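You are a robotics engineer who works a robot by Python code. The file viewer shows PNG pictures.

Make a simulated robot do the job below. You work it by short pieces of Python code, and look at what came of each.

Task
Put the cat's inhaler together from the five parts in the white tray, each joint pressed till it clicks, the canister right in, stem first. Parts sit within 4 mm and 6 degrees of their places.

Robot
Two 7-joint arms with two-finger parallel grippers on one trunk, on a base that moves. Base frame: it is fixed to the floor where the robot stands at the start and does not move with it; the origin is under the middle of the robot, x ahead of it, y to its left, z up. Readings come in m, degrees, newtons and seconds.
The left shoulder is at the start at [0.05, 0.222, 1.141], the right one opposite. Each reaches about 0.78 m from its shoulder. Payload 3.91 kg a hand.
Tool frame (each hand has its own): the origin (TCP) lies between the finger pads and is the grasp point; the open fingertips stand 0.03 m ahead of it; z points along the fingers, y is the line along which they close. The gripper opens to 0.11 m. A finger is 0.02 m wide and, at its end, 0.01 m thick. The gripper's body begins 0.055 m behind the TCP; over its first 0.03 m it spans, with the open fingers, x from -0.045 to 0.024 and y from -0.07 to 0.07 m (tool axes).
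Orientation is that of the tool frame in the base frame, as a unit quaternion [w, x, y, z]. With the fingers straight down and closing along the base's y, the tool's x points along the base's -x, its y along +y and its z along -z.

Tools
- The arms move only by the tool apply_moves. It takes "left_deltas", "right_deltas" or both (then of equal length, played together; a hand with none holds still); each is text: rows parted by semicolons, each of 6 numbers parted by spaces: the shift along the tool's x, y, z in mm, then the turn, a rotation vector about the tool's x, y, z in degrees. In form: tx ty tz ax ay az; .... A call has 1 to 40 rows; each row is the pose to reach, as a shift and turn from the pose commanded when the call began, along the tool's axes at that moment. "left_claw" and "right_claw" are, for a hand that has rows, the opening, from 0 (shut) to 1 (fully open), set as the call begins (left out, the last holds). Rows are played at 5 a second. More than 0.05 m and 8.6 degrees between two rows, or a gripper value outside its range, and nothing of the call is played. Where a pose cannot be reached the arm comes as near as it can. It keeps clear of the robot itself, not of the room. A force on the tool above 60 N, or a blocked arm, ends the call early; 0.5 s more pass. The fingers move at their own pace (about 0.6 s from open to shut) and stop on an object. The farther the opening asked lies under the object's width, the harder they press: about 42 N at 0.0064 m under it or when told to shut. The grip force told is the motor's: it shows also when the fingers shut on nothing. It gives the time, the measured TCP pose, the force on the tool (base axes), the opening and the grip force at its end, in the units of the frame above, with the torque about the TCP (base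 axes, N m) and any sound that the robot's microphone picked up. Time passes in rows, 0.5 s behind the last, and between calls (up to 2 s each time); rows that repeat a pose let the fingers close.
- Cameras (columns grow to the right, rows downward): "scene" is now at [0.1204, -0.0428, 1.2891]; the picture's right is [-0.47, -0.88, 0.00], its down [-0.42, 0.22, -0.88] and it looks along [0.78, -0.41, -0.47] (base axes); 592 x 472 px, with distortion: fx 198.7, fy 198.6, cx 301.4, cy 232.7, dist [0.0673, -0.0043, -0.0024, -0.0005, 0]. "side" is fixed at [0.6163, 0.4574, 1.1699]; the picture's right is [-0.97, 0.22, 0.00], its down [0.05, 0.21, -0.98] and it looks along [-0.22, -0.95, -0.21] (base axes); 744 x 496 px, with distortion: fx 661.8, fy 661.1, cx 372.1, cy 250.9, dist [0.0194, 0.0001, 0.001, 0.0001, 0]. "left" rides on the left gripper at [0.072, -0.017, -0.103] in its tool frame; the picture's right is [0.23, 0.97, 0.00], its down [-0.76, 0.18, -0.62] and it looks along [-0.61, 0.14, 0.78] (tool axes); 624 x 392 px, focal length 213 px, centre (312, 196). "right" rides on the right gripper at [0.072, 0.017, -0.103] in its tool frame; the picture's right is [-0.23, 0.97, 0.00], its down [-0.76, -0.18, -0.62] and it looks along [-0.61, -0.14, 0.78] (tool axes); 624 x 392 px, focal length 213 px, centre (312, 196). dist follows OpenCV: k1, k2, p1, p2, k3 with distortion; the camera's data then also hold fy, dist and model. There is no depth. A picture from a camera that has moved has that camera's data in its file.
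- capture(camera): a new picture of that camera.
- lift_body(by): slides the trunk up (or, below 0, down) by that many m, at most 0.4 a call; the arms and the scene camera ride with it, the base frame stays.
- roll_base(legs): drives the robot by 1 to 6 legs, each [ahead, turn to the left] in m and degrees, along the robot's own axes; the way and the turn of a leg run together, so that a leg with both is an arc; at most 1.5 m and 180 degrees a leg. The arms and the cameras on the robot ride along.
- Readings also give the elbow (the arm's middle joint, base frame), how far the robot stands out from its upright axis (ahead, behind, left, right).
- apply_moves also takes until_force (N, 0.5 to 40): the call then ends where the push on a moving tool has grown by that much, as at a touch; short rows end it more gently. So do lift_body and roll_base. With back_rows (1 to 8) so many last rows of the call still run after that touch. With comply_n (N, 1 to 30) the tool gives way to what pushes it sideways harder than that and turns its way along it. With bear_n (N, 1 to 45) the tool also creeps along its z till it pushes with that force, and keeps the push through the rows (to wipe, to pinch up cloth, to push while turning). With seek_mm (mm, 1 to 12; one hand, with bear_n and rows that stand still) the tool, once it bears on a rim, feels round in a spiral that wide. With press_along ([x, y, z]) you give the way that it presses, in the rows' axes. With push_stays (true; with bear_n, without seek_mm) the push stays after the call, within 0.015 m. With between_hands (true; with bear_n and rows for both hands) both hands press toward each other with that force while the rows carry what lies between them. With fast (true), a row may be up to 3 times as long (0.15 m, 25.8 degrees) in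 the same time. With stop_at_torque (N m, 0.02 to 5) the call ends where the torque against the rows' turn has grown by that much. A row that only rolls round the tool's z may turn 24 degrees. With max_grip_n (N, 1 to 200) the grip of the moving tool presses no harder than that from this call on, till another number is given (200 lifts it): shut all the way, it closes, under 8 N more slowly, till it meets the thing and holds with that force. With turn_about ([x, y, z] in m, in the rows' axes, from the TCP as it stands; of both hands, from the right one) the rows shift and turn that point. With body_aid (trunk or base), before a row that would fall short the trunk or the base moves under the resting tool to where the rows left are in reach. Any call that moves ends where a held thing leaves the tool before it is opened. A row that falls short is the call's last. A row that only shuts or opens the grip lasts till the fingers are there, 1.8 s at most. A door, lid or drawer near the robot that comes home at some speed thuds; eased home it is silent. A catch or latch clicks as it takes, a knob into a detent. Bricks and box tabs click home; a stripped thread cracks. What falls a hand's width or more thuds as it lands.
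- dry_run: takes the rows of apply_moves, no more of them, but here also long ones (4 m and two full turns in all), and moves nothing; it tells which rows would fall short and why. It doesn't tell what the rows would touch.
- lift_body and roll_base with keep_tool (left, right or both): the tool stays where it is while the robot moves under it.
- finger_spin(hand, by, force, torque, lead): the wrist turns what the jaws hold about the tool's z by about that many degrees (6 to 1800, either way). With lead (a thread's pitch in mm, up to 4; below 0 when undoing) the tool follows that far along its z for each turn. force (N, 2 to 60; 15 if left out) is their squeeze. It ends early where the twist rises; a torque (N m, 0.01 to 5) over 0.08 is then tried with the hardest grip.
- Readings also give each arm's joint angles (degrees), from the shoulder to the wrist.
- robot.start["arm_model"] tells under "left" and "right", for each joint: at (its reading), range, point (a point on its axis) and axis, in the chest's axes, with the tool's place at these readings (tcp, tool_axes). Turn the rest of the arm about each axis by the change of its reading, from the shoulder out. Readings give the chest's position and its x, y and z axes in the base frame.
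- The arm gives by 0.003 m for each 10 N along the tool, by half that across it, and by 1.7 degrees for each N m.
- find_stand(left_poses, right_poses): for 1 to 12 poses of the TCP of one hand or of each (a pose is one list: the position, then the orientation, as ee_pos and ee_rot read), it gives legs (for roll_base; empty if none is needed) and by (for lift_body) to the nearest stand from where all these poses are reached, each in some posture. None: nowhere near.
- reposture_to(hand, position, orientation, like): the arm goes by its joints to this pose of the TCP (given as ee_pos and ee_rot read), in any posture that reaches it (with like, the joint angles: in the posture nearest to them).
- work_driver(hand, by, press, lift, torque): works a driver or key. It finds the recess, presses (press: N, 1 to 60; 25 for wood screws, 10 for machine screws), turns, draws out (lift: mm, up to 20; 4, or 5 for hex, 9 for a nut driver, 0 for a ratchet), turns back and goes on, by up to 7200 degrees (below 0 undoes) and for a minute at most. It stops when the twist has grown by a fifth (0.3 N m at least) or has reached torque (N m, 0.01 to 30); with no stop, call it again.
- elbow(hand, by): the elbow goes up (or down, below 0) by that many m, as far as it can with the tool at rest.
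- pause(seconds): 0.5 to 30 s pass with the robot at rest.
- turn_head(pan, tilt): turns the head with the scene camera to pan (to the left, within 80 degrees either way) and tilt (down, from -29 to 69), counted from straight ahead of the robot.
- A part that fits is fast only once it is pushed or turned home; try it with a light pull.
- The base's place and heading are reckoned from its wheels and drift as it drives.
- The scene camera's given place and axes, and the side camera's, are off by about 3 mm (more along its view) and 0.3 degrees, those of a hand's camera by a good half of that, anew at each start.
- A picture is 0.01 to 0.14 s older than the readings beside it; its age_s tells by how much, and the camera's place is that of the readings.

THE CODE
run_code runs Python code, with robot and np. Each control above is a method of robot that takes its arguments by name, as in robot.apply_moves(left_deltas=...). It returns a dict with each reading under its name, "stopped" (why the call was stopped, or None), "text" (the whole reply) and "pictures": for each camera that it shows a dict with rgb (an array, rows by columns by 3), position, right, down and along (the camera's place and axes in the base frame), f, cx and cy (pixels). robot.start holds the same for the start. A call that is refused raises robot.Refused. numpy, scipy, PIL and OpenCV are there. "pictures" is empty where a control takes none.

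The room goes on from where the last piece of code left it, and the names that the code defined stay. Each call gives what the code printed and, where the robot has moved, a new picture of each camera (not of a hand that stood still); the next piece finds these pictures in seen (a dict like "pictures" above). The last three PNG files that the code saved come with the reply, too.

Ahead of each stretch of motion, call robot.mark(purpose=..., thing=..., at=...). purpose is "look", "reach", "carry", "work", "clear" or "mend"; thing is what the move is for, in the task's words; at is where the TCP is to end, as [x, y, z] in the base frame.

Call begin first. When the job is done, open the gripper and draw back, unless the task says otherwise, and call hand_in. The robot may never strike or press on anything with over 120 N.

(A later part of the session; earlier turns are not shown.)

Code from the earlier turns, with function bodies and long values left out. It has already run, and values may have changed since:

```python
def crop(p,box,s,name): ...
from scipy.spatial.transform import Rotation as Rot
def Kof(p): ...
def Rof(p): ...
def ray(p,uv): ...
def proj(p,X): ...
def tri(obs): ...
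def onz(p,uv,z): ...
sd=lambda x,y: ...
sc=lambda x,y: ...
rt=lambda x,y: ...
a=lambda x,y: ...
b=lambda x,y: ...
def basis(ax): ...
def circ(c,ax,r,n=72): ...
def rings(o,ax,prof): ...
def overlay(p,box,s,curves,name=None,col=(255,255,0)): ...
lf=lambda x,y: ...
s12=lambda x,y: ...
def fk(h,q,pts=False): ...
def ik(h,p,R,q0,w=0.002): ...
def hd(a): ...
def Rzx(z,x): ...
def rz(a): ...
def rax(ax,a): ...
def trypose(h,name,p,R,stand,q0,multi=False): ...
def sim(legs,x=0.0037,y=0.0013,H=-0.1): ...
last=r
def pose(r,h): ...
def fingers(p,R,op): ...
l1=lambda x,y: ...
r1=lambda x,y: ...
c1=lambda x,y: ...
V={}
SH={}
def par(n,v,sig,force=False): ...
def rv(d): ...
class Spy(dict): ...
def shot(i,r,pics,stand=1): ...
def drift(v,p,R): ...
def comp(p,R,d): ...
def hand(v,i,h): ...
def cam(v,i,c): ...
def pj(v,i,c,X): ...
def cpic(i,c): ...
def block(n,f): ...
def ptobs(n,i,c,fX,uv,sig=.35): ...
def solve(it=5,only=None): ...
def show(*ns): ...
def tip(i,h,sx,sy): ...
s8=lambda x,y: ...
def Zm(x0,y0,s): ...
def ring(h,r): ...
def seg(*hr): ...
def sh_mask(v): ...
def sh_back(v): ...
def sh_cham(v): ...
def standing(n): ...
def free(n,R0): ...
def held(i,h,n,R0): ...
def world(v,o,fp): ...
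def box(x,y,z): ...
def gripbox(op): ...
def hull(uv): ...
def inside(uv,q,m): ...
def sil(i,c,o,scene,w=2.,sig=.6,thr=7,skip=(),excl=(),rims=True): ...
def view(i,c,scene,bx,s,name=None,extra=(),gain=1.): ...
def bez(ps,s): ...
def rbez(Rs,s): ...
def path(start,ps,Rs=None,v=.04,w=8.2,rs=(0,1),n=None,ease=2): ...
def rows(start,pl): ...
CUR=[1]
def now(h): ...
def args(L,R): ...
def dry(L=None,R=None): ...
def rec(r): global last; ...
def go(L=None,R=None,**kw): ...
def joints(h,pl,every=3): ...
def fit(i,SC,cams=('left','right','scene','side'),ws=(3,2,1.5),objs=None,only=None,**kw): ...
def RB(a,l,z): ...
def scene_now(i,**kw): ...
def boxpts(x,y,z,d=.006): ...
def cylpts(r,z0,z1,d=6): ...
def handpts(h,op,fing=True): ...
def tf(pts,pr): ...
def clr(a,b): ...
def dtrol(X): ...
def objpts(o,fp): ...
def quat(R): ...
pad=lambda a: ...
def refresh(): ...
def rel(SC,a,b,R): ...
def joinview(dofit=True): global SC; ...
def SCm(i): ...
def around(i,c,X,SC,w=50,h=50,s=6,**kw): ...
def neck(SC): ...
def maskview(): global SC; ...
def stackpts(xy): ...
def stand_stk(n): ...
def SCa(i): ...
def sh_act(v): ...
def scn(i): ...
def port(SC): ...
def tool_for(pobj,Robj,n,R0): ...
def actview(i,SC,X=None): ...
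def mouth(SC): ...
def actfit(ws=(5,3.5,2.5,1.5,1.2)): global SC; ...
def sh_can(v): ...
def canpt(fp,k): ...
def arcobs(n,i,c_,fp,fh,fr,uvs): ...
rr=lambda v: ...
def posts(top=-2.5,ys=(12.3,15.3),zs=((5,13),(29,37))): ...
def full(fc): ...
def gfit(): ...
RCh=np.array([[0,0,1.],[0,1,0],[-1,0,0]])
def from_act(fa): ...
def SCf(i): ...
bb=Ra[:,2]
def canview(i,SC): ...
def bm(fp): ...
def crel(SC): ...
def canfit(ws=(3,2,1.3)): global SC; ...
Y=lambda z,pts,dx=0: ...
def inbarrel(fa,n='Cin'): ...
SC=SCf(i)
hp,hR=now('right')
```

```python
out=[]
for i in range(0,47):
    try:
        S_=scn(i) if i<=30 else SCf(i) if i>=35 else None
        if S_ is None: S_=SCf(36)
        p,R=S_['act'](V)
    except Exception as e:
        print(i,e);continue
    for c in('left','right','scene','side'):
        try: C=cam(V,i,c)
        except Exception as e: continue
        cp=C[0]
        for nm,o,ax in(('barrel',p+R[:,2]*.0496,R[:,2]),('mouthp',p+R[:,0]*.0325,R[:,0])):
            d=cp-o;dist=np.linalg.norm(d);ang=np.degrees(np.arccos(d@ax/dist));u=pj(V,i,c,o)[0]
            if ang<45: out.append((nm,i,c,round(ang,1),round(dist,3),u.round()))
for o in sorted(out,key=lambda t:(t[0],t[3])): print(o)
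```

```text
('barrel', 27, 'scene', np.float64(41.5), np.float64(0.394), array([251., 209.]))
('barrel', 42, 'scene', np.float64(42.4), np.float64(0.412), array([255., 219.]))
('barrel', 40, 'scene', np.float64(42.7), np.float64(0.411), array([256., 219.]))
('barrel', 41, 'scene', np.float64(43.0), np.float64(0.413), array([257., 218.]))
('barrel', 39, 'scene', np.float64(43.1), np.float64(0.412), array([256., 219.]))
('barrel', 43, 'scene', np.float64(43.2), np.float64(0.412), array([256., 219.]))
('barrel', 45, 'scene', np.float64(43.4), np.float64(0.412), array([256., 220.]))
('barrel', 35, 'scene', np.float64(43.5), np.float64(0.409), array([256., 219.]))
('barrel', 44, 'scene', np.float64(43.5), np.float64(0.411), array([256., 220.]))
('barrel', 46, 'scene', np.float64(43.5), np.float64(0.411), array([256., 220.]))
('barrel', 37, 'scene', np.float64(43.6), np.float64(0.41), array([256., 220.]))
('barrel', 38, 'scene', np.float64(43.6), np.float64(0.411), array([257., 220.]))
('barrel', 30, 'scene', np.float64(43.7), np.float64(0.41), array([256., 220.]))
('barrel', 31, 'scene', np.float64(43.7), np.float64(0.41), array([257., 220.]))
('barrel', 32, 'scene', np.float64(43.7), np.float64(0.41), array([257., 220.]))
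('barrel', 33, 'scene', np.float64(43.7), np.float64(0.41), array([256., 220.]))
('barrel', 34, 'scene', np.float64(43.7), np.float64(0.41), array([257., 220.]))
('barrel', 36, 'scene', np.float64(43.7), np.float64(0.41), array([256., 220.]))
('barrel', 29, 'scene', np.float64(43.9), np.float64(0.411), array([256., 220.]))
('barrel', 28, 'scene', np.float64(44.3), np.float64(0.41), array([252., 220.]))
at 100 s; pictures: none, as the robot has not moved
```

```python
for i in range(10,47):
    r=SH[i]['r'];t=r['text']
    ex=[l for l in t.split('\n') if not any(l.startswith(p) for p in ('time_s','left_','right_','trunk','robot x','stands','chest','head','stops so','right joints','left joints'))]
    print(i,r['time_s'],'L',np.round(np.array(r['left_ee_pos'])*1e3,1),r['left_contact_force'],'R',np.round(np.array(r['right_ee_pos'])*1e3,1),r['right_contact_force'],round(r['right_opening']*1e3,1),ex)
```

```text
10 32.9 L [ 678.1 -181.6 1030.7] [0.0, 0.0, -0.4] R [ 542.7 -300.1  847.9] [-0.6, 0.2, -0.7] 43.7 []
11 33.5 L [ 677.8 -181.9 1030.8] [0.7, -0.4, -0.3] R [ 542.9 -298.7  846.6] [-0.9, -3.4, 4.8] 32.6 []
12 37.5 L [ 578.9 -261.6 1050.4] [-0.2, -0.4, -0.3] R [ 527.7 -393.6 1046.6] [0.3, -0.1, -0.5] 32.6 []
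13 40.0 L [ 580.  -258.6 1050.2] [1.3, 4.2, -0.8] R [ 538.9 -366.9 1049.4] [-0.7, -4.2, -1.1] 32.6 []
14 41.7 L [ 581.2 -257.9 1050. ] [4.7, 12.4, -0.4] R [ 541.  -366.3 1049.5] [-5.0, -12.7, -0.2] 32.6 ['heard: snap']
15 42.7 L [ 578.4 -256.8 1049.5] [-1.8, -4.8, 0.5] R [ 539.2 -365.6 1048.5] [2.3, 5.0, -1.0] 32.6 []
16 44.6 L [ 579.4 -259.6 1049.9] [0.2, -0.2, 0.1] R [ 536.5 -366.8 1048.7] [-0.9, -0.6, -0.5] 32.6 []
17 48.3 L [ 695.3 -151.7 1093.6] [-0.2, 0.7, -0.1] R [ 625.2 -348.1 1033.1] [0.2, -0.5, -0.5] 32.6 []
18 50.9 L [ 695.1 -151.7 1093.6] [0.0, -0.5, -0.5] R [ 624.2 -347.6 1001.3] [0.5, -0.2, 1.0] 32.6 ['heard: snap', "stopped in row 11 (right hand): the force on the tool changed by as much as was asked; the commanded pose now lies on the row's line, as far along as the tool got"]
19 51.8 L [ 693.5 -150.3 1094. ] [-0.1, 0.4, -0.3] R [ 624.4 -348.1 1001.1] [-1.7, -0.8, 6.8] 32.6 []
20 53.4 L [ 693.9 -152.  1093.1] [-0.3, -0.5, -0.6] R [ 626.9 -303.4 1008.3] [0.0, 0.2, -0.8] 32.6 []
21 55.0 L [ 693.8 -152.  1093. ] [-0.7, -0.1, 0.1] R [ 626.4 -304.2 1001.8] [0.4, -0.3, 0.2] 32.6 ["stopped in row 4 (right hand): the force on the tool changed by as much as was asked; the commanded pose now lies on the row's line, as far along as the tool got"]
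22 55.5 L [ 693.8 -152.  1093.1] [0.5, -0.6, 0.9] R [ 626.4 -304.3 1001.7] [0.6, 0.3, -0.2] 54.3 []
23 58.2 L [ 693.9 -151.9 1093.1] [-0.3, 0.2, 0.7] R [ 601.4 -493.4  879.5] [0.5, 0.8, -0.1] 54.3 []
24 60.5 L [ 693.8 -152.  1093.1] [-0.2, 0.0, -0.5] R [ 604.4 -497.1  837.9] [-0.1, 1.3, -0.3] 46.6 []
25 61.2 L [ 693.8 -152.  1093.1] [0.0, -0.7, -0.3] R [ 605.9 -503.6  838.9] [-0.1, 0.0, 0.1] 46.6 []
26 62.0 L [ 693.8 -152.  1093.1] [-0.2, -1.3, 0.1] R [ 605.9 -503.5  838.9] [-0.5, 0.6, 0.4] 27.3 []
27 66.9 L [ 633.1 -180.2 1000.3] [0.2, -0.3, 0.5] R [ 582.9 -310.  1033.5] [0.5, 0.3, 0.2] 27.3 []
28 69.6 L [ 633.1 -180.1 1000.2] [0.1, 0.3, -0.6] R [ 582.1 -306.9 1005.7] [0.3, 1.8, 1.0] 27.3 ['heard: snap', "stopped in row 11 (right hand): the force on the tool changed by as much as was asked; the commanded pose now lies on the row's line, as far along as the tool got"]
29 70.6 L [ 632.8 -180.2 1000.5] [0.3, 0.7, -0.2] R [ 581.5 -314.6 1004.6] [-0.7, -0.9, 5.4] 27.3 []
30 71.0 L [ 633.  -180.1 1000.1] [-0.1, 0.9, 0.5] R [ 581.2 -314.3 1005.6] [-1.4, 0.2, 3.2] 27.3 []
31 71.6 L [ 633.1 -180.1 1000.3] [0.1, -0.3, 0.5] R [ 581.  -314.4 1003.9] [0.0, 0.0, 0.4] 39.7 []
32 76.2 L [ 608.7 -239.5 1004.8] [0.0, 0.6, -0.2] R [ 525.1 -519.8  874.1] [0.8, 0.5, -0.5] 39.7 []
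33 77.7 L [ 594.2 -278.7 1006.6] [-0.6, -0.5, 0.0] R [ 522.8 -521.9  839. ] [0.5, -0.4, 0.4] 39.7 []
34 78.4 L [ 594.  -278.9 1006.9] [-0.5, 0.3, -0.1] R [ 522.8 -521.7  838.9] [-0.3, -0.1, -0.2] 21.4 []
35 79.4 L [ 594.1 -278.9 1007.1] [0.0, -0.3, -0.3] R [ 522.1 -524.5  859.1] [0.0, 0.3, -0.3] 21.4 []
36 83.6 L [ 594.1 -278.8 1006.8] [0.4, 0.9, -0.4] R [ 499.5 -279.3 1022.2] [0.1, -0.5, 0.0] 21.4 []
37 85.0 L [ 594.2 -278.8 1006.8] [0.5, 0.3, 0.5] R [ 522.5 -287.4 1021.3] [0.3, -0.4, 0.0] 21.4 []
38 88.0 L [ 595.3 -278.2 1004.1] [0.8, -1.1, -0.5] R [ 552.1 -297.6 1021.7] [-0.7, 0.5, -0.4] 21.4 ["stopped in row 12 (right hand): the force on the tool changed by as much as was asked; the commanded pose now lies on the row's line, as far along as the tool got"]
39 89.8 L [ 595.3 -277.7 1004.1] [0.5, -1.5, -0.2] R [ 552.3 -297.8 1021.5] [0.3, 1.7, -1.0] 21.4 ["stopped in row 6 (right hand): the force on the tool changed by as much as was asked; the commanded pose now lies on the row's line, as far along as the tool got"]
40 91.2 L [ 595.2 -277.1 1006.2] [15.9, -6.4, 0.3] R [ 553.9 -297.  1022. ] [-15.4, 6.1, 0.5] 21.4 []
41 92.4 L [ 597.4 -279.1 1005.3] [-1.7, -1.2, 0.0] R [ 550.8 -297.  1021.1] [0.3, 0.7, -0.6] 21.4 []
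42 95.8 L [ 596.5 -275.1 1005.2] [25.7, -10.7, -0.7] R [ 553.9 -295.8 1021.8] [-25.0, 9.6, -0.2] 21.4 []
43 96.8 L [ 596.2 -278.  1006.7] [2.3, -0.2, 0.1] R [ 553.  -299.  1021.8] [-0.7, 0.2, -0.9] 21.4 []
44 97.3 L [ 596.2 -277.9 1004.5] [0.0, 1.3, 0.8] R [ 554.3 -298.1 1024.6] [-0.2, 0.1, -0.2] 41.6 []
45 97.8 L [ 596.6 -277.8 1004.5] [0.1, -0.2, 0.3] R [ 552.  -299.  1021.7] [-0.1, 1.0, 2.2] 21.7 []
46 100.4 L [ 596.2 -278.  1004.6] [-0.2, -0.9, 0.9] R [ 503.3 -281.6 1020.3] [0.6, -0.7, 0.2] 21.7 []
at 100 s; pictures: none, as the robot has not moved
```

```python
for i in (37,38,45,46):
    S_=SCf(i);S_['can']=held(i,'right','Hc%d'%i,RCh)
    pa,Ra_=S_['act'](V);pc,Rc_=S_['can'](V)
    print(i,'base',np.round(Ra_.T@(pc-pa)*1e3,2),'stem',np.round(Ra_.T@(pc+Rc_[:,2]*.0592-pa)*1e3,2),'axis',np.round(np.degrees(Ra_.T@Rc_[:,2]),2))
print(np.round(Ra_,3))
hR=now('right')[1];print(np.round(hR.T@Ra_,3))
```

```text
37 base [ 0.2  -0.35 97.83] stem [ 0.69 -0.51 38.63] axis [  0.47  -0.16 -57.29]
38 base [ 0.3  -1.41 65.71] stem [ 0.84 -1.33  6.51] axis [  0.53   0.08 -57.29]
45 base [-0.51  2.05 70.19] stem [-0.68  2.1  10.99] axis [ -0.17   0.05 -57.3 ]
46 base [  1.47   1.17 120.13] stem [ 0.85  1.9  60.93] axis [ -0.6    0.71 -57.29]
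[[ 0.001 -0.347 -0.938]
 [ 0.004 -0.938  0.347]
 [-1.    -0.004  0.   ]]
[[-0.002 -0.005 -1.   ]
 [ 0.638  0.77  -0.005]
 [ 0.77  -0.638  0.002]]
at 100 s; pictures: none, as the robot has not moved
```

```python
def can_goal(SC,zbase):
    pa,Ra_=SC['act'](V);pc,Rc_=SC['can'](V);ph,Rh=now('right')
    a=Rc_[:,2];b_=-Ra_[:,2];w=np.cross(a,b_);D=Rot.from_rotvec(w*.85).as_matrix()
    # keep the stem/shoulder end on the axis
    piv=pc+a*.05;tgt=pa+Ra_[:,2]*(zbase-.05)
    return tgt+D@(ph-piv),D@Rh
p1,R1=can_goal(SC,.108);p2,R2=can_goal(SC,.093)
ph,Rh=now('right');print(Rh.T@(p1-ph)*1e3,Rh.T@(p2-ph)*1e3,np.degrees(Rot.from_matrix(Rh.T@R1).as_rotvec()))
pf,_=can_goal(SC,.0672)
robot.mark(purpose='work',thing='canister, stem first, right into the actuator',at=[float(x) for x in pf])
pa_,Ra2=can_goal(SC,.115)
go(R=[((ph+pa_)/2+Rh[:,0]*.002,R1),(p1,R1),((p1+p2)/2,R1),(p1*.15+p2*.85,R1),(p2,R2)])
canfit()
```

```text
[12.4227 -1.7906 -0.3424] [27.4225 -1.7175 -0.3725] [ 0.0035 -0.7763 -0.1353]
SHOT 47
time_s: 101.7
left_ee_pos: [0.5966, -0.2778, 1.0045]
left_ee_rot: [0.695, 0.697, -0.121, -0.124]
left_contact_force: [0.9, 0.0, -0.4]
left_moment: [0.01, -0.01, 0.0]
left_opening: 0.0277
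left_finger_force: 42.2
left_joint angles: [52.9, 61.0, -68.0, 99.4, -12.8, 52.9, -9.7]
left_elbow: [0.4903, 0.1317, 1.0504]
right_ee_pos: [0.5292, -0.2885, 1.0213]
right_ee_rot: [-0.337, 0.926, -0.16, 0.054]
right_contact_force: [-0.8, -0.1, 0.0]
right_moment: [-0.01, 0.05, 0.01]
right_opening: 0.0217
right_finger_force: 41.8
right_joint angles: [87.0, 20.5, -82.1, 107.0, -86.0, 57.8, 83.7]
right_elbow: [0.3533, -0.6538, 1.1313]
right joints allow a turn about the tool's z of: [90.0, -250.0]
trunk travel left (down, up): [-0.385, 0.098]
robot x, y, heading: [0.1515, -0.2445, -21.0]
stands out: [0.525, 0.293, 0.542, 0.364]
chest position: [0.1489, -0.2464, 1.1425]
chest axes: [[0.9328, -0.3605, 0.0], [0.3605, 0.9328, 0.0], [0.0, 0.0, 1.0]]
head pan, tilt: [3.0, 45.1]
stops so far: 1, the hardest at 63 N
Hc47 [ 4.15  0.23 21.18 -0.55  1.2   0.  ] +- [0.22 0.14 0.25 0.3  0.55 0.1 ]
nleft47 [-0.35 -0.11  0.52  0.05 -0.01 -0.01] +- [0.36 0.26 0.41 0.08 0.08 0.08]
nright47 [ 0.93 -0.8   1.15  0.01 -0.03 -0.05] +- [0.37 0.39 0.32 0.1  0.09 0.1 ]
mouth from can base (R tool axes) [43.5332  1.2945 -1.186 ] barrel axis [ 0.9998  0.0074 -0.0172] can axis [ 0.9997  0.0096 -0.021 ]
in barrel frame: base [-0.2862 -1.0262 43.5556] shoulder [-0.3521 -0.8437 -0.944 ]
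F tool [-0.7218  0.2796 -0.2255]
at 102 s; pictures: scene, right, side, a.png, b.png
```

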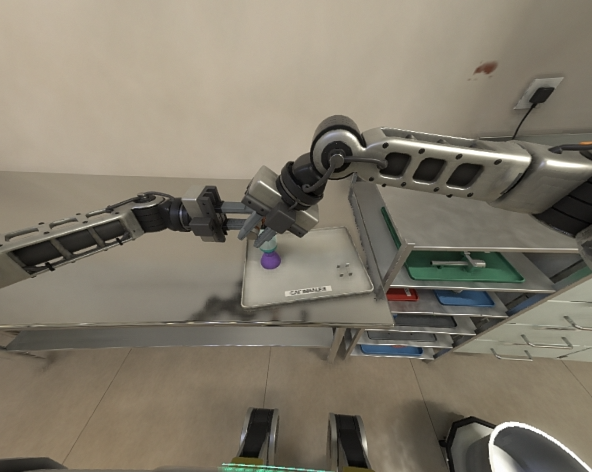

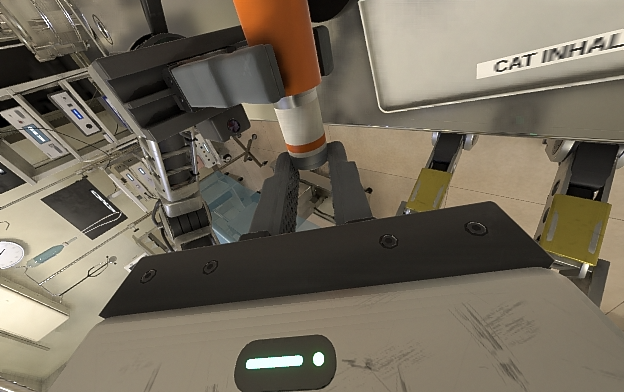

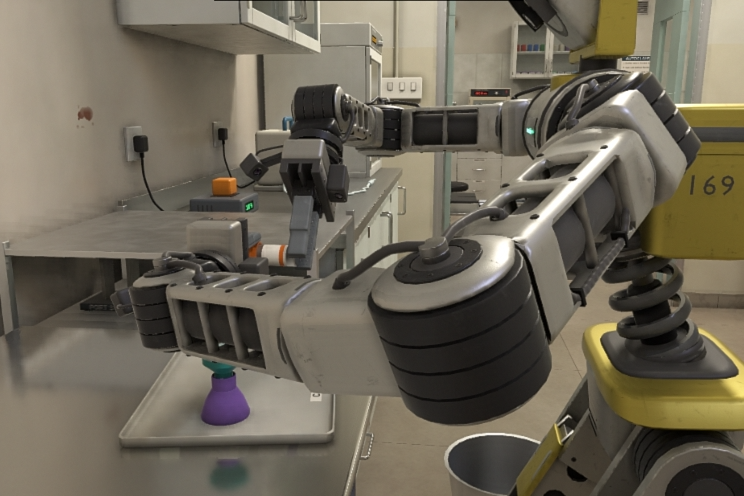

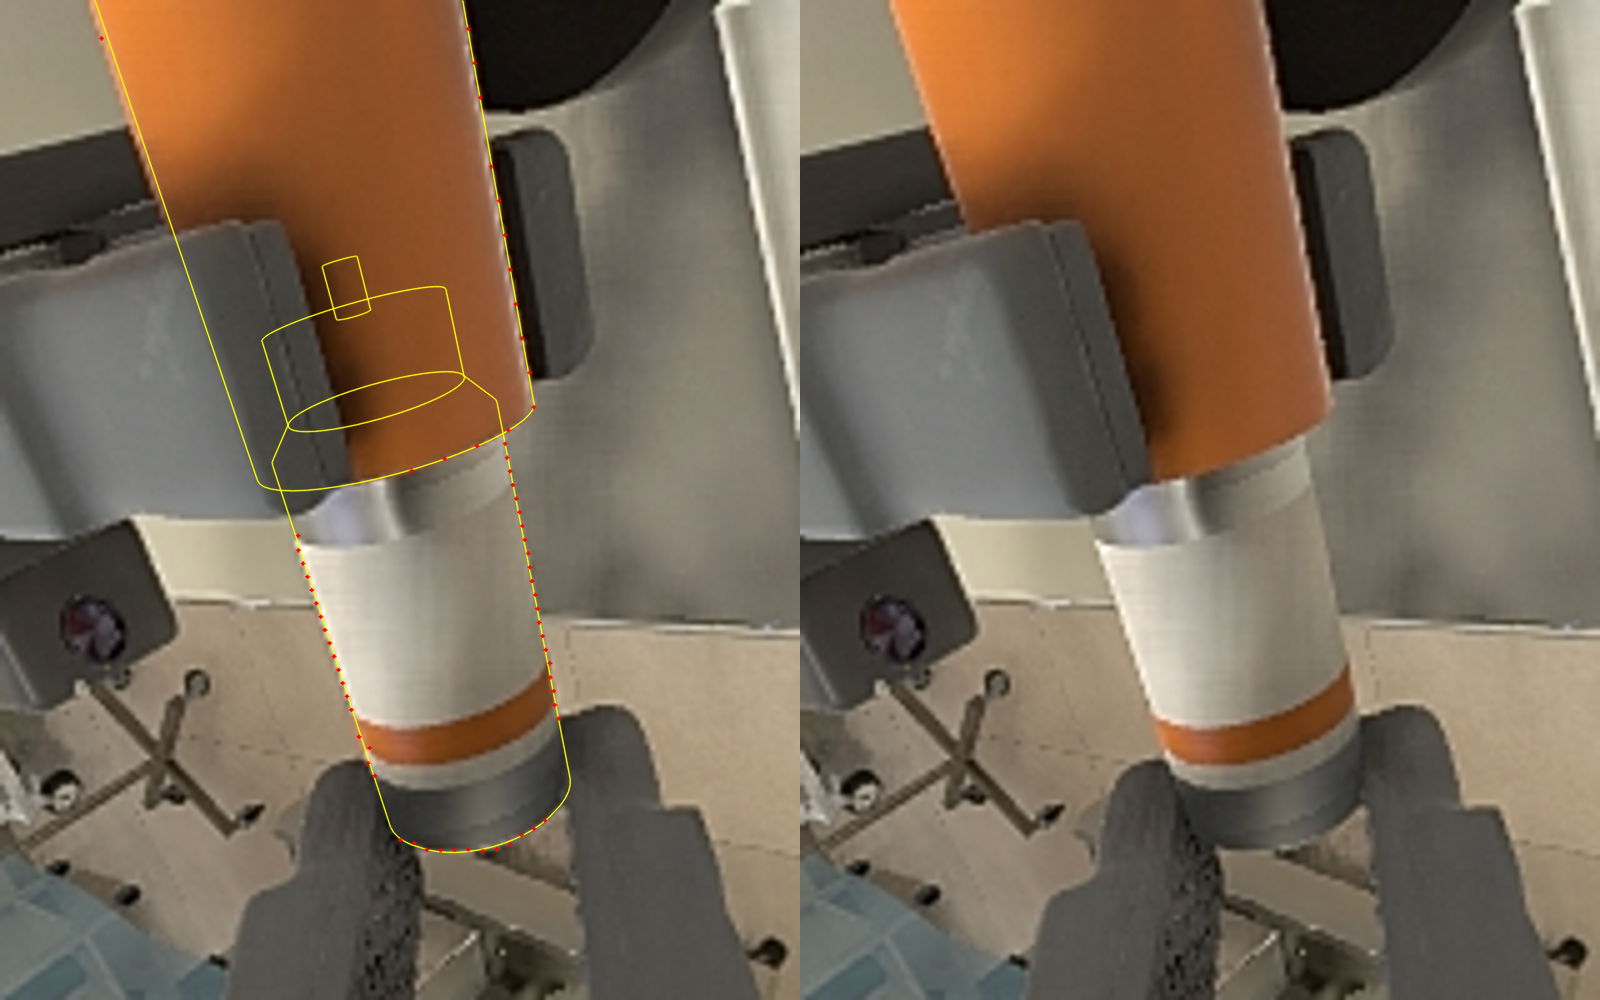

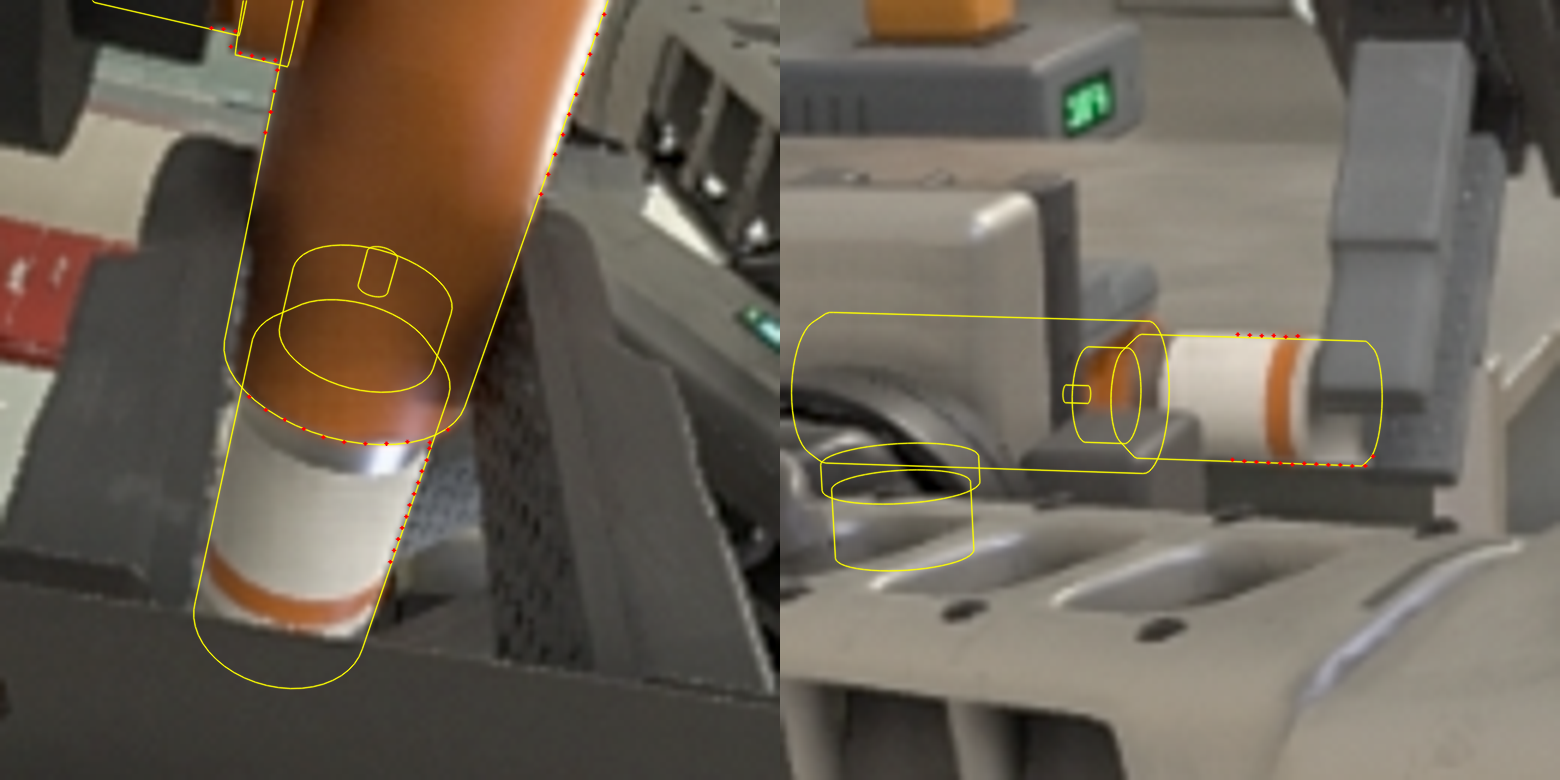

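```python
def ax(x): return np.array([x,0.75*min(1,x/10)+.0074*x,-0.3*min(1,x/10)-.0172*x])
rw=[ax(x) for x in (5,10,15,20,24,26,26.6)]
for k in range(1,8):
    a_=2*np.pi*k/6;r_=1.3
    rw.append(ax(26.6+.15*k)+[0,r_*np.cos(a_),r_*np.sin(a_)])
rw+=[ax(x) for x in (28.5,30,31)]
txt='; '.join('%.2f %.2f %.2f 0 0 0'%tuple(q) for q in rw)
rec(robot.apply_moves(right_deltas=txt,until_force=5))
from PIL import Image
def depthcmp(ids,name='c.png'):
    ims=[]
    for i in ids:
        a=Image.fromarray(np.asarray(SH[i]['pics']['right']['rgb']).astype('uint8')).crop((265,110,355,180)).resize((630,490),Image.BICUBIC)
        b=Image.fromarray(np.asarray(SH[i]['pics']['left']['rgb']).astype('uint8')).crop((265,160,355,230)).resize((630,490),Image.BICUBIC)
        ims.append(np.vstack([np.array(a),np.array(b)]))
    Image.fromarray(np.hstack(ims)).save(name)
depthcmp([40,45,CUR[0]])
print('F tool',now('right')[1].T@last['right_contact_force'])
```

```text
SHOT 48
time_s: 104.3
left_ee_pos: [0.5966, -0.2785, 1.0058]
left_ee_rot: [0.696, 0.697, -0.12, -0.125]
left_contact_force: [1.1, -1.6, 0.4]
left_moment: [-0.06, -0.01, 0.02]
left_opening: 0.0277
left_finger_force: 42.4
left_joint angles: [52.9, 61.0, -67.9, 99.2, -12.7, 53.1, -9.7]
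left_elbow: [0.4903, 0.1317, 1.0504]
right_ee_pos: [0.5535, -0.2977, 1.0218]
right_ee_rot: [-0.337, 0.926, -0.161, 0.053]
right_contact_force: [-3.0, 0.1, -0.8]
right_moment: [0.01, 0.07, -0.01]
right_opening: 0.0217
right_finger_force: 42.2
right_joint angles: [86.4, 19.5, -81.2, 100.8, -83.5, 59.0, 77.7]
right_elbow: [0.3565, -0.6491, 1.1276]
right joints allow a turn about the tool's z of: [180.0, -250.0]
trunk travel left (down, up): [-0.385, 0.098]
robot x, y, heading: [0.1515, -0.2445, -21.0]
stands out: [0.526, 0.293, 0.542, 0.359]
chest position: [0.1489, -0.2464, 1.1425]
chest axes: [[0.9328, -0.3605, 0.0], [0.3605, 0.9328, 0.0], [0.0, 0.0, 1.0]]
head pan, tilt: [3.0, 45.1]
stops so far: 1, the hardest at 63 N
stopped in row 10 (right hand): the force on the tool changed by as much as was asked; the commanded pose now lies on the row's line, as far along as the tool got
F tool [-2.8544  1.2246  0.0516]
at 104 s; pictures: scene, right, side, c.png
```

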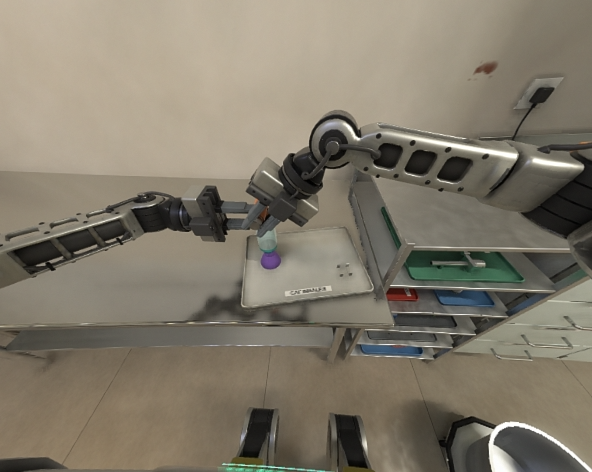

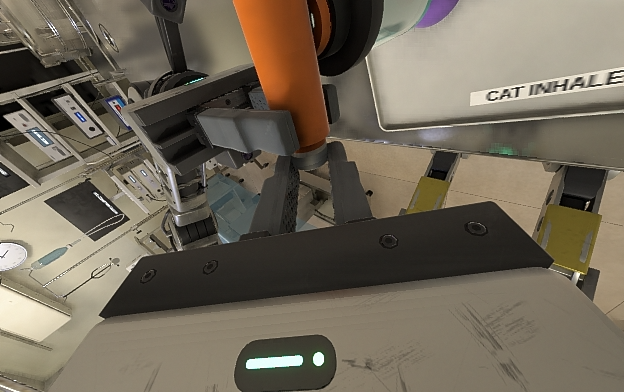

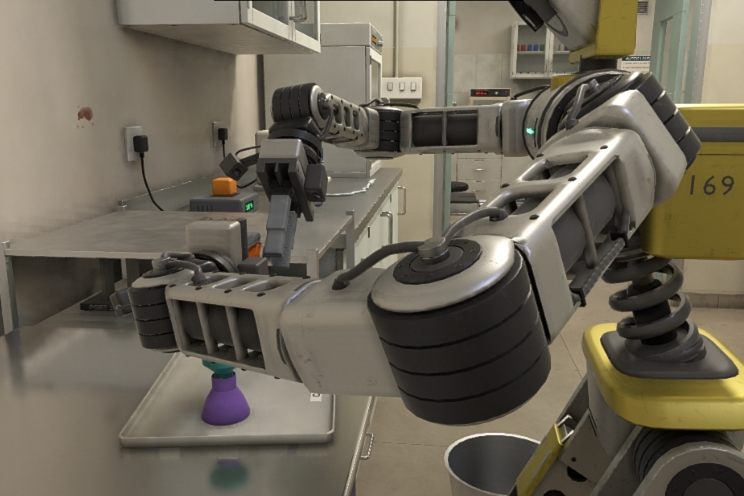

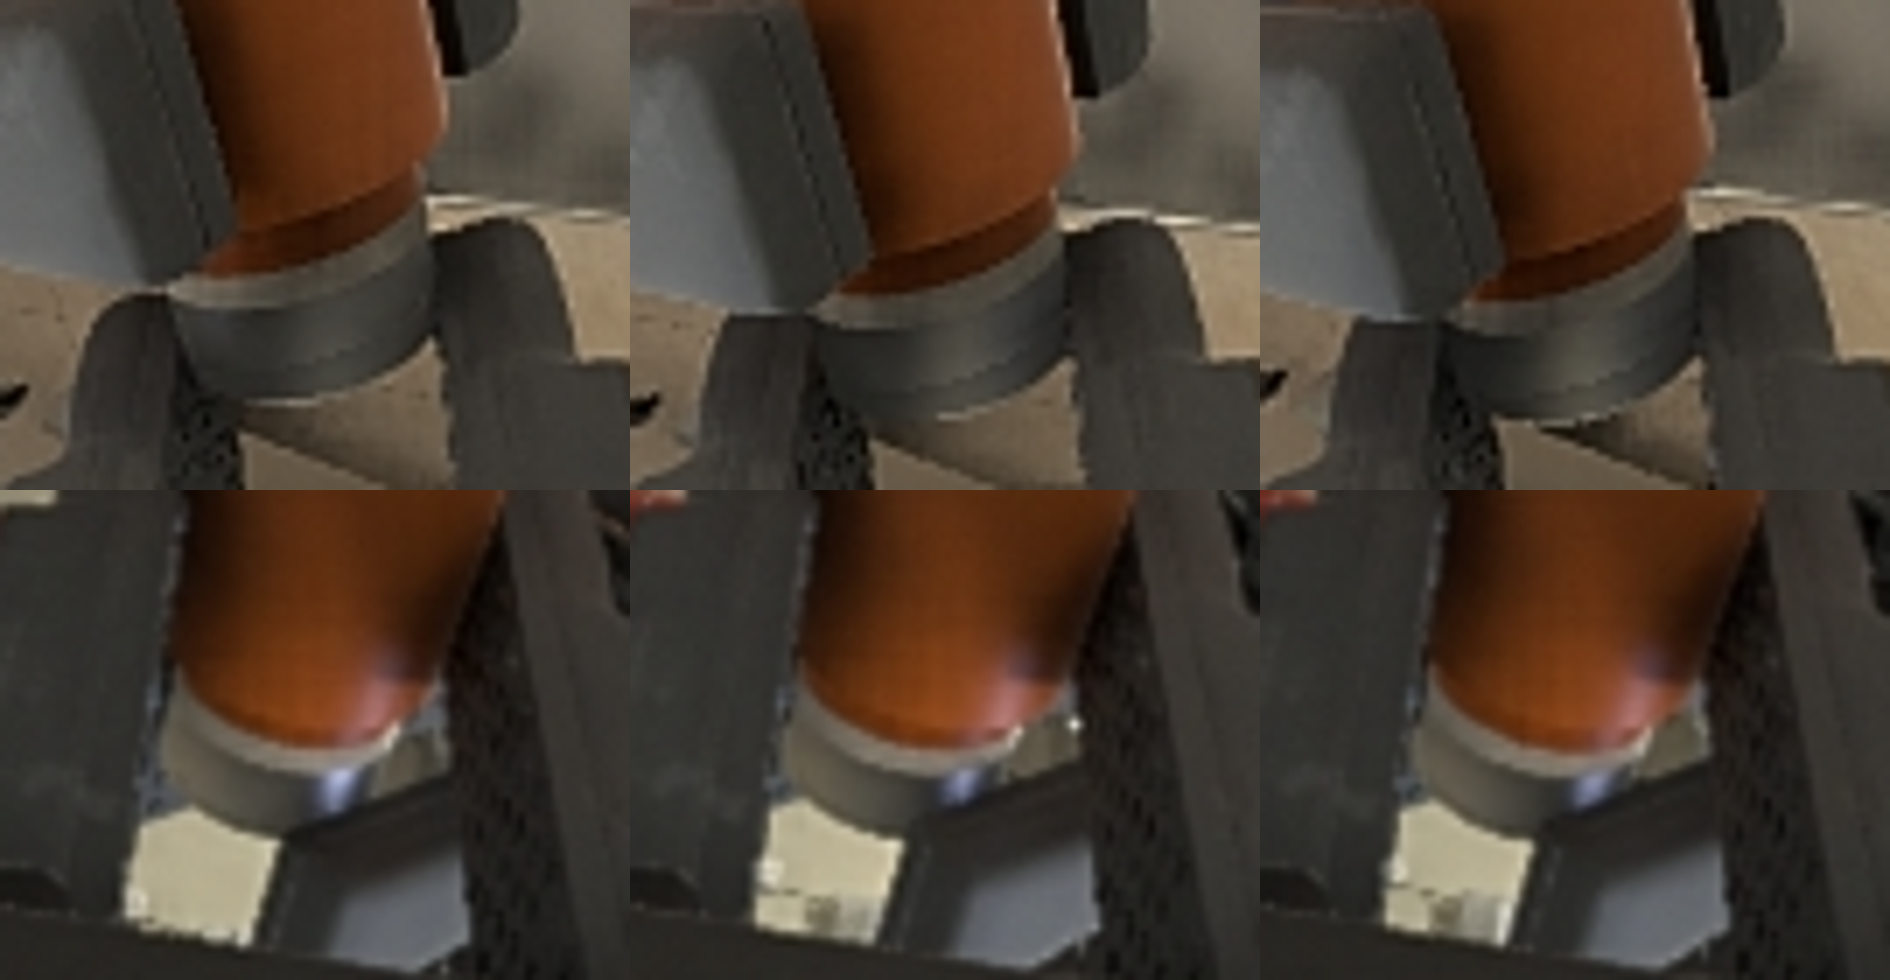

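```python
Rr=[];Lr=[]
c0=np.array([0,.8,-.5])
for k in range(6):
    a_=np.radians(215+72*k);r_=1.1*(1-k/7.5)
    Rr.append(c0+[0,r_*np.cos(a_),r_*np.sin(a_)]);Lr.append(np.zeros(3))
for k in (1,2.5,4.5,6.5,7.5):
    Rr.append(c0+[1.25*k,0,0]);Lr.append(np.array([-k,0,0]))
T_=lambda rw:'; '.join('%.2f %.2f %.2f 0 0 0'%tuple(q) for q in rw)
rec(robot.apply_moves(left_deltas=T_(Lr),right_deltas=T_(Rr)))
depthcmp([45,48,CUR[0]])
print('F tool',now('right')[1].T@last['right_contact_force'])
```

```text
SHOT 49
time_s: 107.0
left_ee_pos: [0.5955, -0.274, 1.0047]
left_ee_rot: [0.701, 0.694, -0.112, -0.117]
left_contact_force: [19.7, -6.5, -0.4]
left_moment: [-0.4, 0.05, 0.18]
left_opening: 0.0277
left_finger_force: 42.0
left_joint angles: [51.7, 61.7, -67.2, 100.0, -11.8, 51.9, -11.0]
left_elbow: [0.4867, 0.1306, 1.0491]
right_ee_pos: [0.5552, -0.2974, 1.0218]
right_ee_rot: [-0.339, 0.927, -0.153, 0.044]
right_contact_force: [-20.9, 3.7, 3.7]
right_moment: [0.11, 0.2, 0.28]
right_opening: 0.0217
right_finger_force: 41.6
right_joint angles: [86.0, 18.8, -80.8, 99.3, -81.7, 59.9, 75.3]
right_elbow: [0.3548, -0.6445, 1.1266]
left joints allow a turn about the tool's z of: [200.0, -220.0]
right joints allow a turn about the tool's z of: [100.0, -240.0]
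trunk travel left (down, up): [-0.385, 0.098]
robot x, y, heading: [0.1515, -0.2445, -21.0]
stands out: [0.522, 0.293, 0.544, 0.357]
chest position: [0.1486, -0.2465, 1.1425]
chest axes: [[0.9328, -0.3605, 0.0003], [0.3605, 0.9328, 0.0003], [-0.0004, -0.0002, 1.0]]
head pan, tilt: [3.0, 45.1]
stops so far: 1, the hardest at 63 N
F tool [-21.0894   0.2256  -4.4019]
at 107 s; pictures: scene, side, c.png
```

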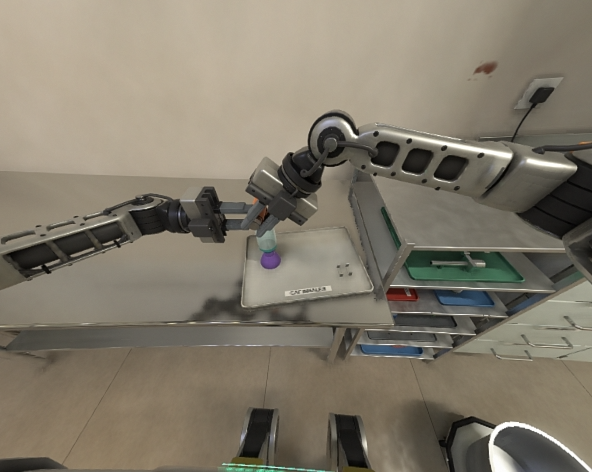

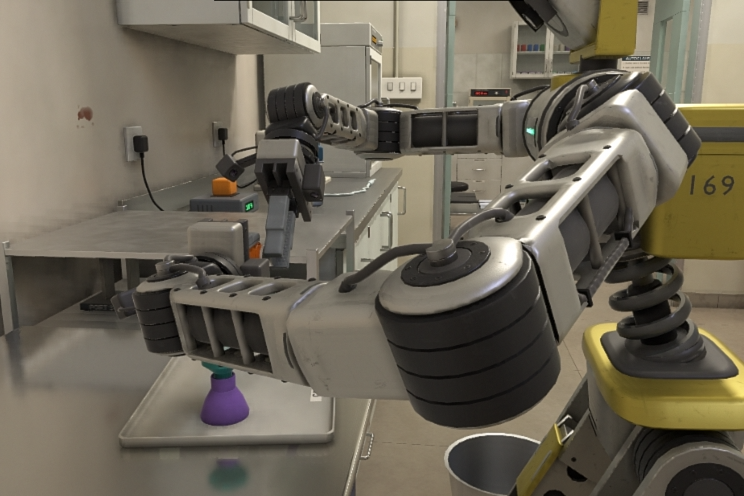

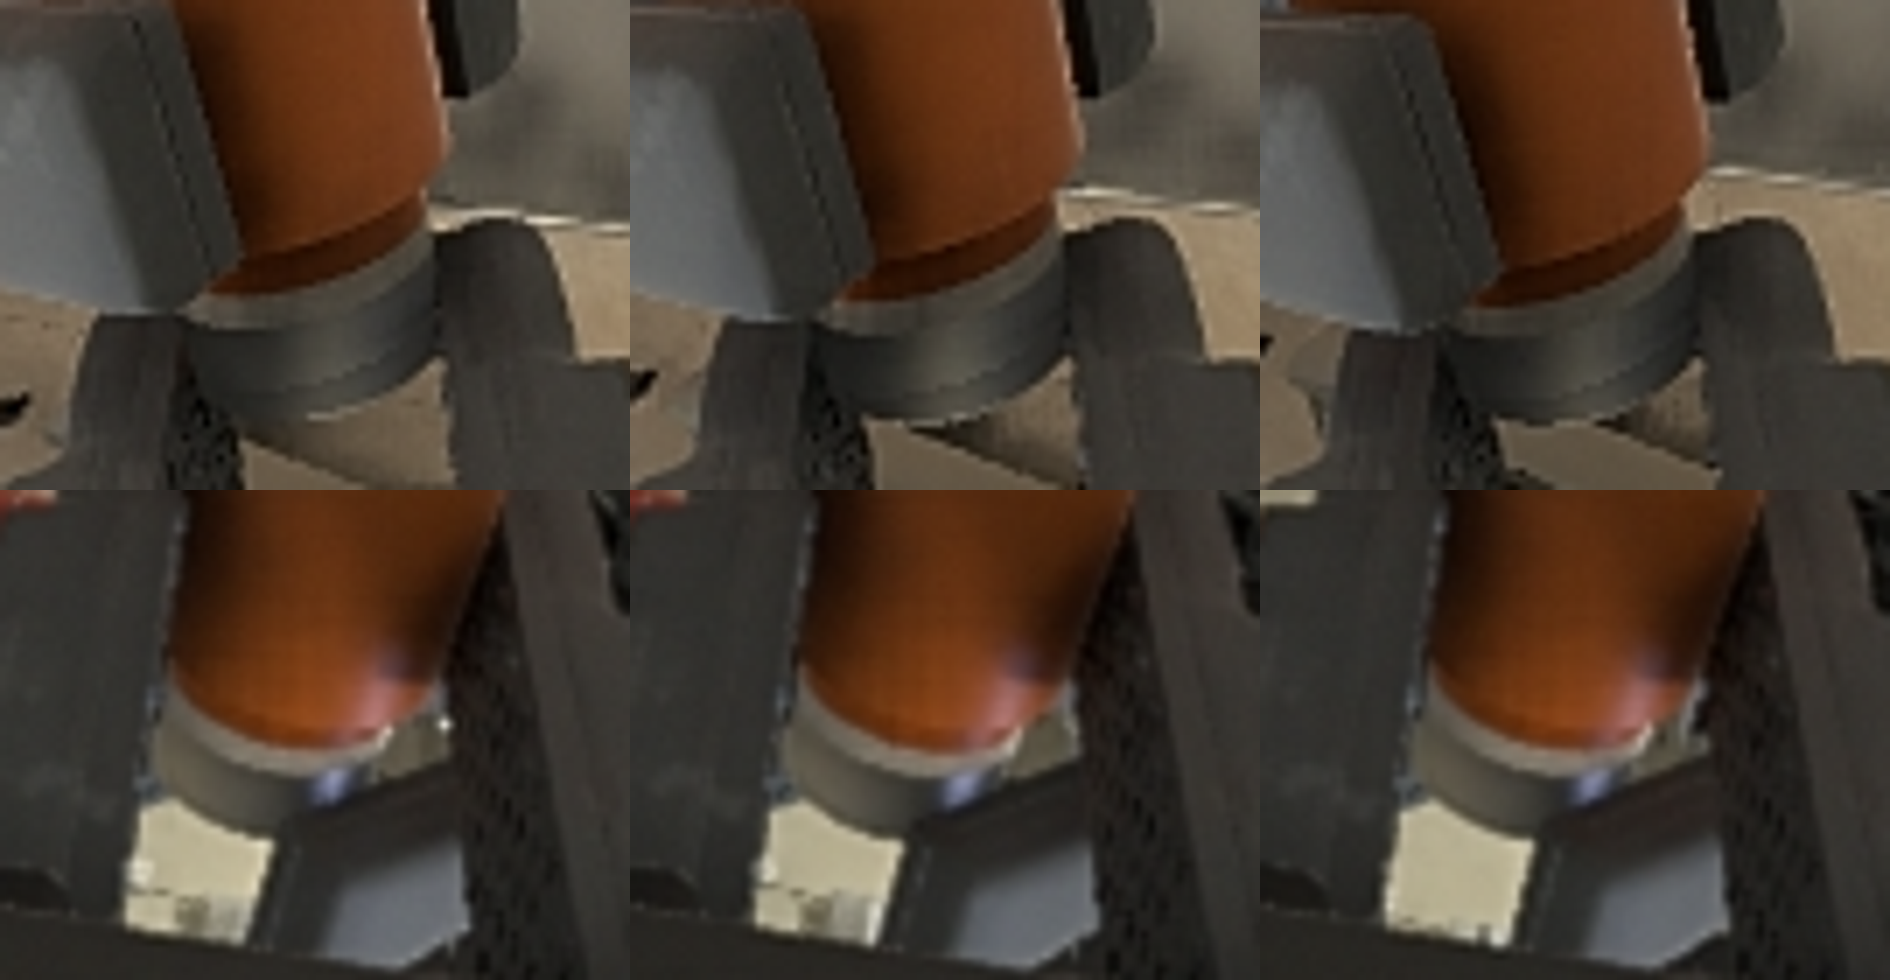

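```python
ks=(-2.5,-6,-8)
rec(robot.apply_moves(left_deltas=T_([[-k,0,0] for k in ks]),right_deltas=T_([[1.25*k,0,0] for k in ks])))
print('F tool',now('right')[1].T@last['right_contact_force'])
pR=RB(.34,-.10,1.09)
if np.linalg.norm(last['right_contact_force'])<4.5:
    robot.mark(purpose='clear',thing='canister',at=[float(x) for x in pR])
    rec(robot.apply_moves(right_deltas='0 0 0 0 0 0',right_claw=.38))
depthcmp([49,CUR[0]-1,CUR[0]])
```

```text
SHOT 50
time_s: 108.0
left_ee_pos: [0.5954, -0.2786, 1.004]
left_ee_rot: [0.695, 0.698, -0.12, -0.123]
left_contact_force: [1.2, -0.4, 1.0]
left_moment: [0.02, -0.07, 0.04]
left_opening: 0.0277
left_finger_force: 41.9
left_joint angles: [52.9, 61.0, -67.8, 99.3, -13.0, 52.9, -9.6]
left_elbow: [0.4881, 0.1278, 1.0502]
right_ee_pos: [0.5546, -0.2984, 1.0207]
right_ee_rot: [-0.337, 0.926, -0.161, 0.053]
right_contact_force: [-2.7, 0.4, 0.0]
right_moment: [0.0, 0.03, -0.02]
right_opening: 0.0217
right_finger_force: 41.8
right_joint angles: [86.2, 19.5, -81.2, 100.8, -83.5, 59.0, 77.6]
right_elbow: [0.3551, -0.6503, 1.1268]
left joints allow a turn about the tool's z of: [200.0, -220.0]
right joints allow a turn about the tool's z of: [180.0, -250.0]
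trunk travel left (down, up): [-0.385, 0.098]
robot x, y, heading: [0.1515, -0.2445, -21.0]
stands out: [0.526, 0.293, 0.542, 0.359]
chest position: [0.1488, -0.2463, 1.1425]
chest axes: [[0.9328, -0.3604, 0.0001], [0.3604, 0.9328, 0.0], [-0.0001, 0.0001, 1.0]]
head pan, tilt: [3.0, 45.1]
stops so far: 1, the hardest at 63 N
F tool [-2.6787  0.4206 -0.3125]
SHOT 51
time_s: 108.6
left_ee_pos: [0.5951, -0.2784, 1.004]
left_ee_rot: [0.695, 0.698, -0.121, -0.123]
left_contact_force: [0.6, 0.8, 0.6]
left_mean force: [1.01, 0.39, 0.61]
left_moment: [0.05, -0.07, 0.07]
left_opening: 0.0277
left_finger_force: 42.1
left_joint angles: [52.8, 61.0, -67.8, 99.3, -13.0, 53.0, -9.6]
left_elbow: [0.4881, 0.1278, 1.0502]
right_ee_pos: [0.5548, -0.2985, 1.0208]
right_ee_rot: [-0.337, 0.926, -0.161, 0.053]
right_contact_force: [0.4, 0.7, 0.0]
right_mean force: [-0.49, 0.39, 0.07]
right_moment: [0.01, 0.03, 0.0]
right_opening: 0.0412
right_finger_force: 0.0
right_joint angles: [86.3, 19.5, -81.2, 100.8, -83.6, 59.0, 77.7]
right_elbow: [0.3551, -0.6503, 1.1268]
right joints allow a turn about the tool's z of: [180.0, -250.0]
trunk travel left (down, up): [-0.385, 0.098]
robot x, y, heading: [0.1515, -0.2445, -21.0]
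stands out: [0.525, 0.293, 0.542, 0.359]
chest position: [0.1489, -0.2463, 1.1425]
chest axes: [[0.9328, -0.3605, 0.0], [0.3605, 0.9328, 0.0], [0.0, 0.0001, 1.0]]
head pan, tilt: [3.0, 45.1]
stops so far: 1, the hardest at 63 N
at 109 s; pictures: scene, right, side, c.png
```

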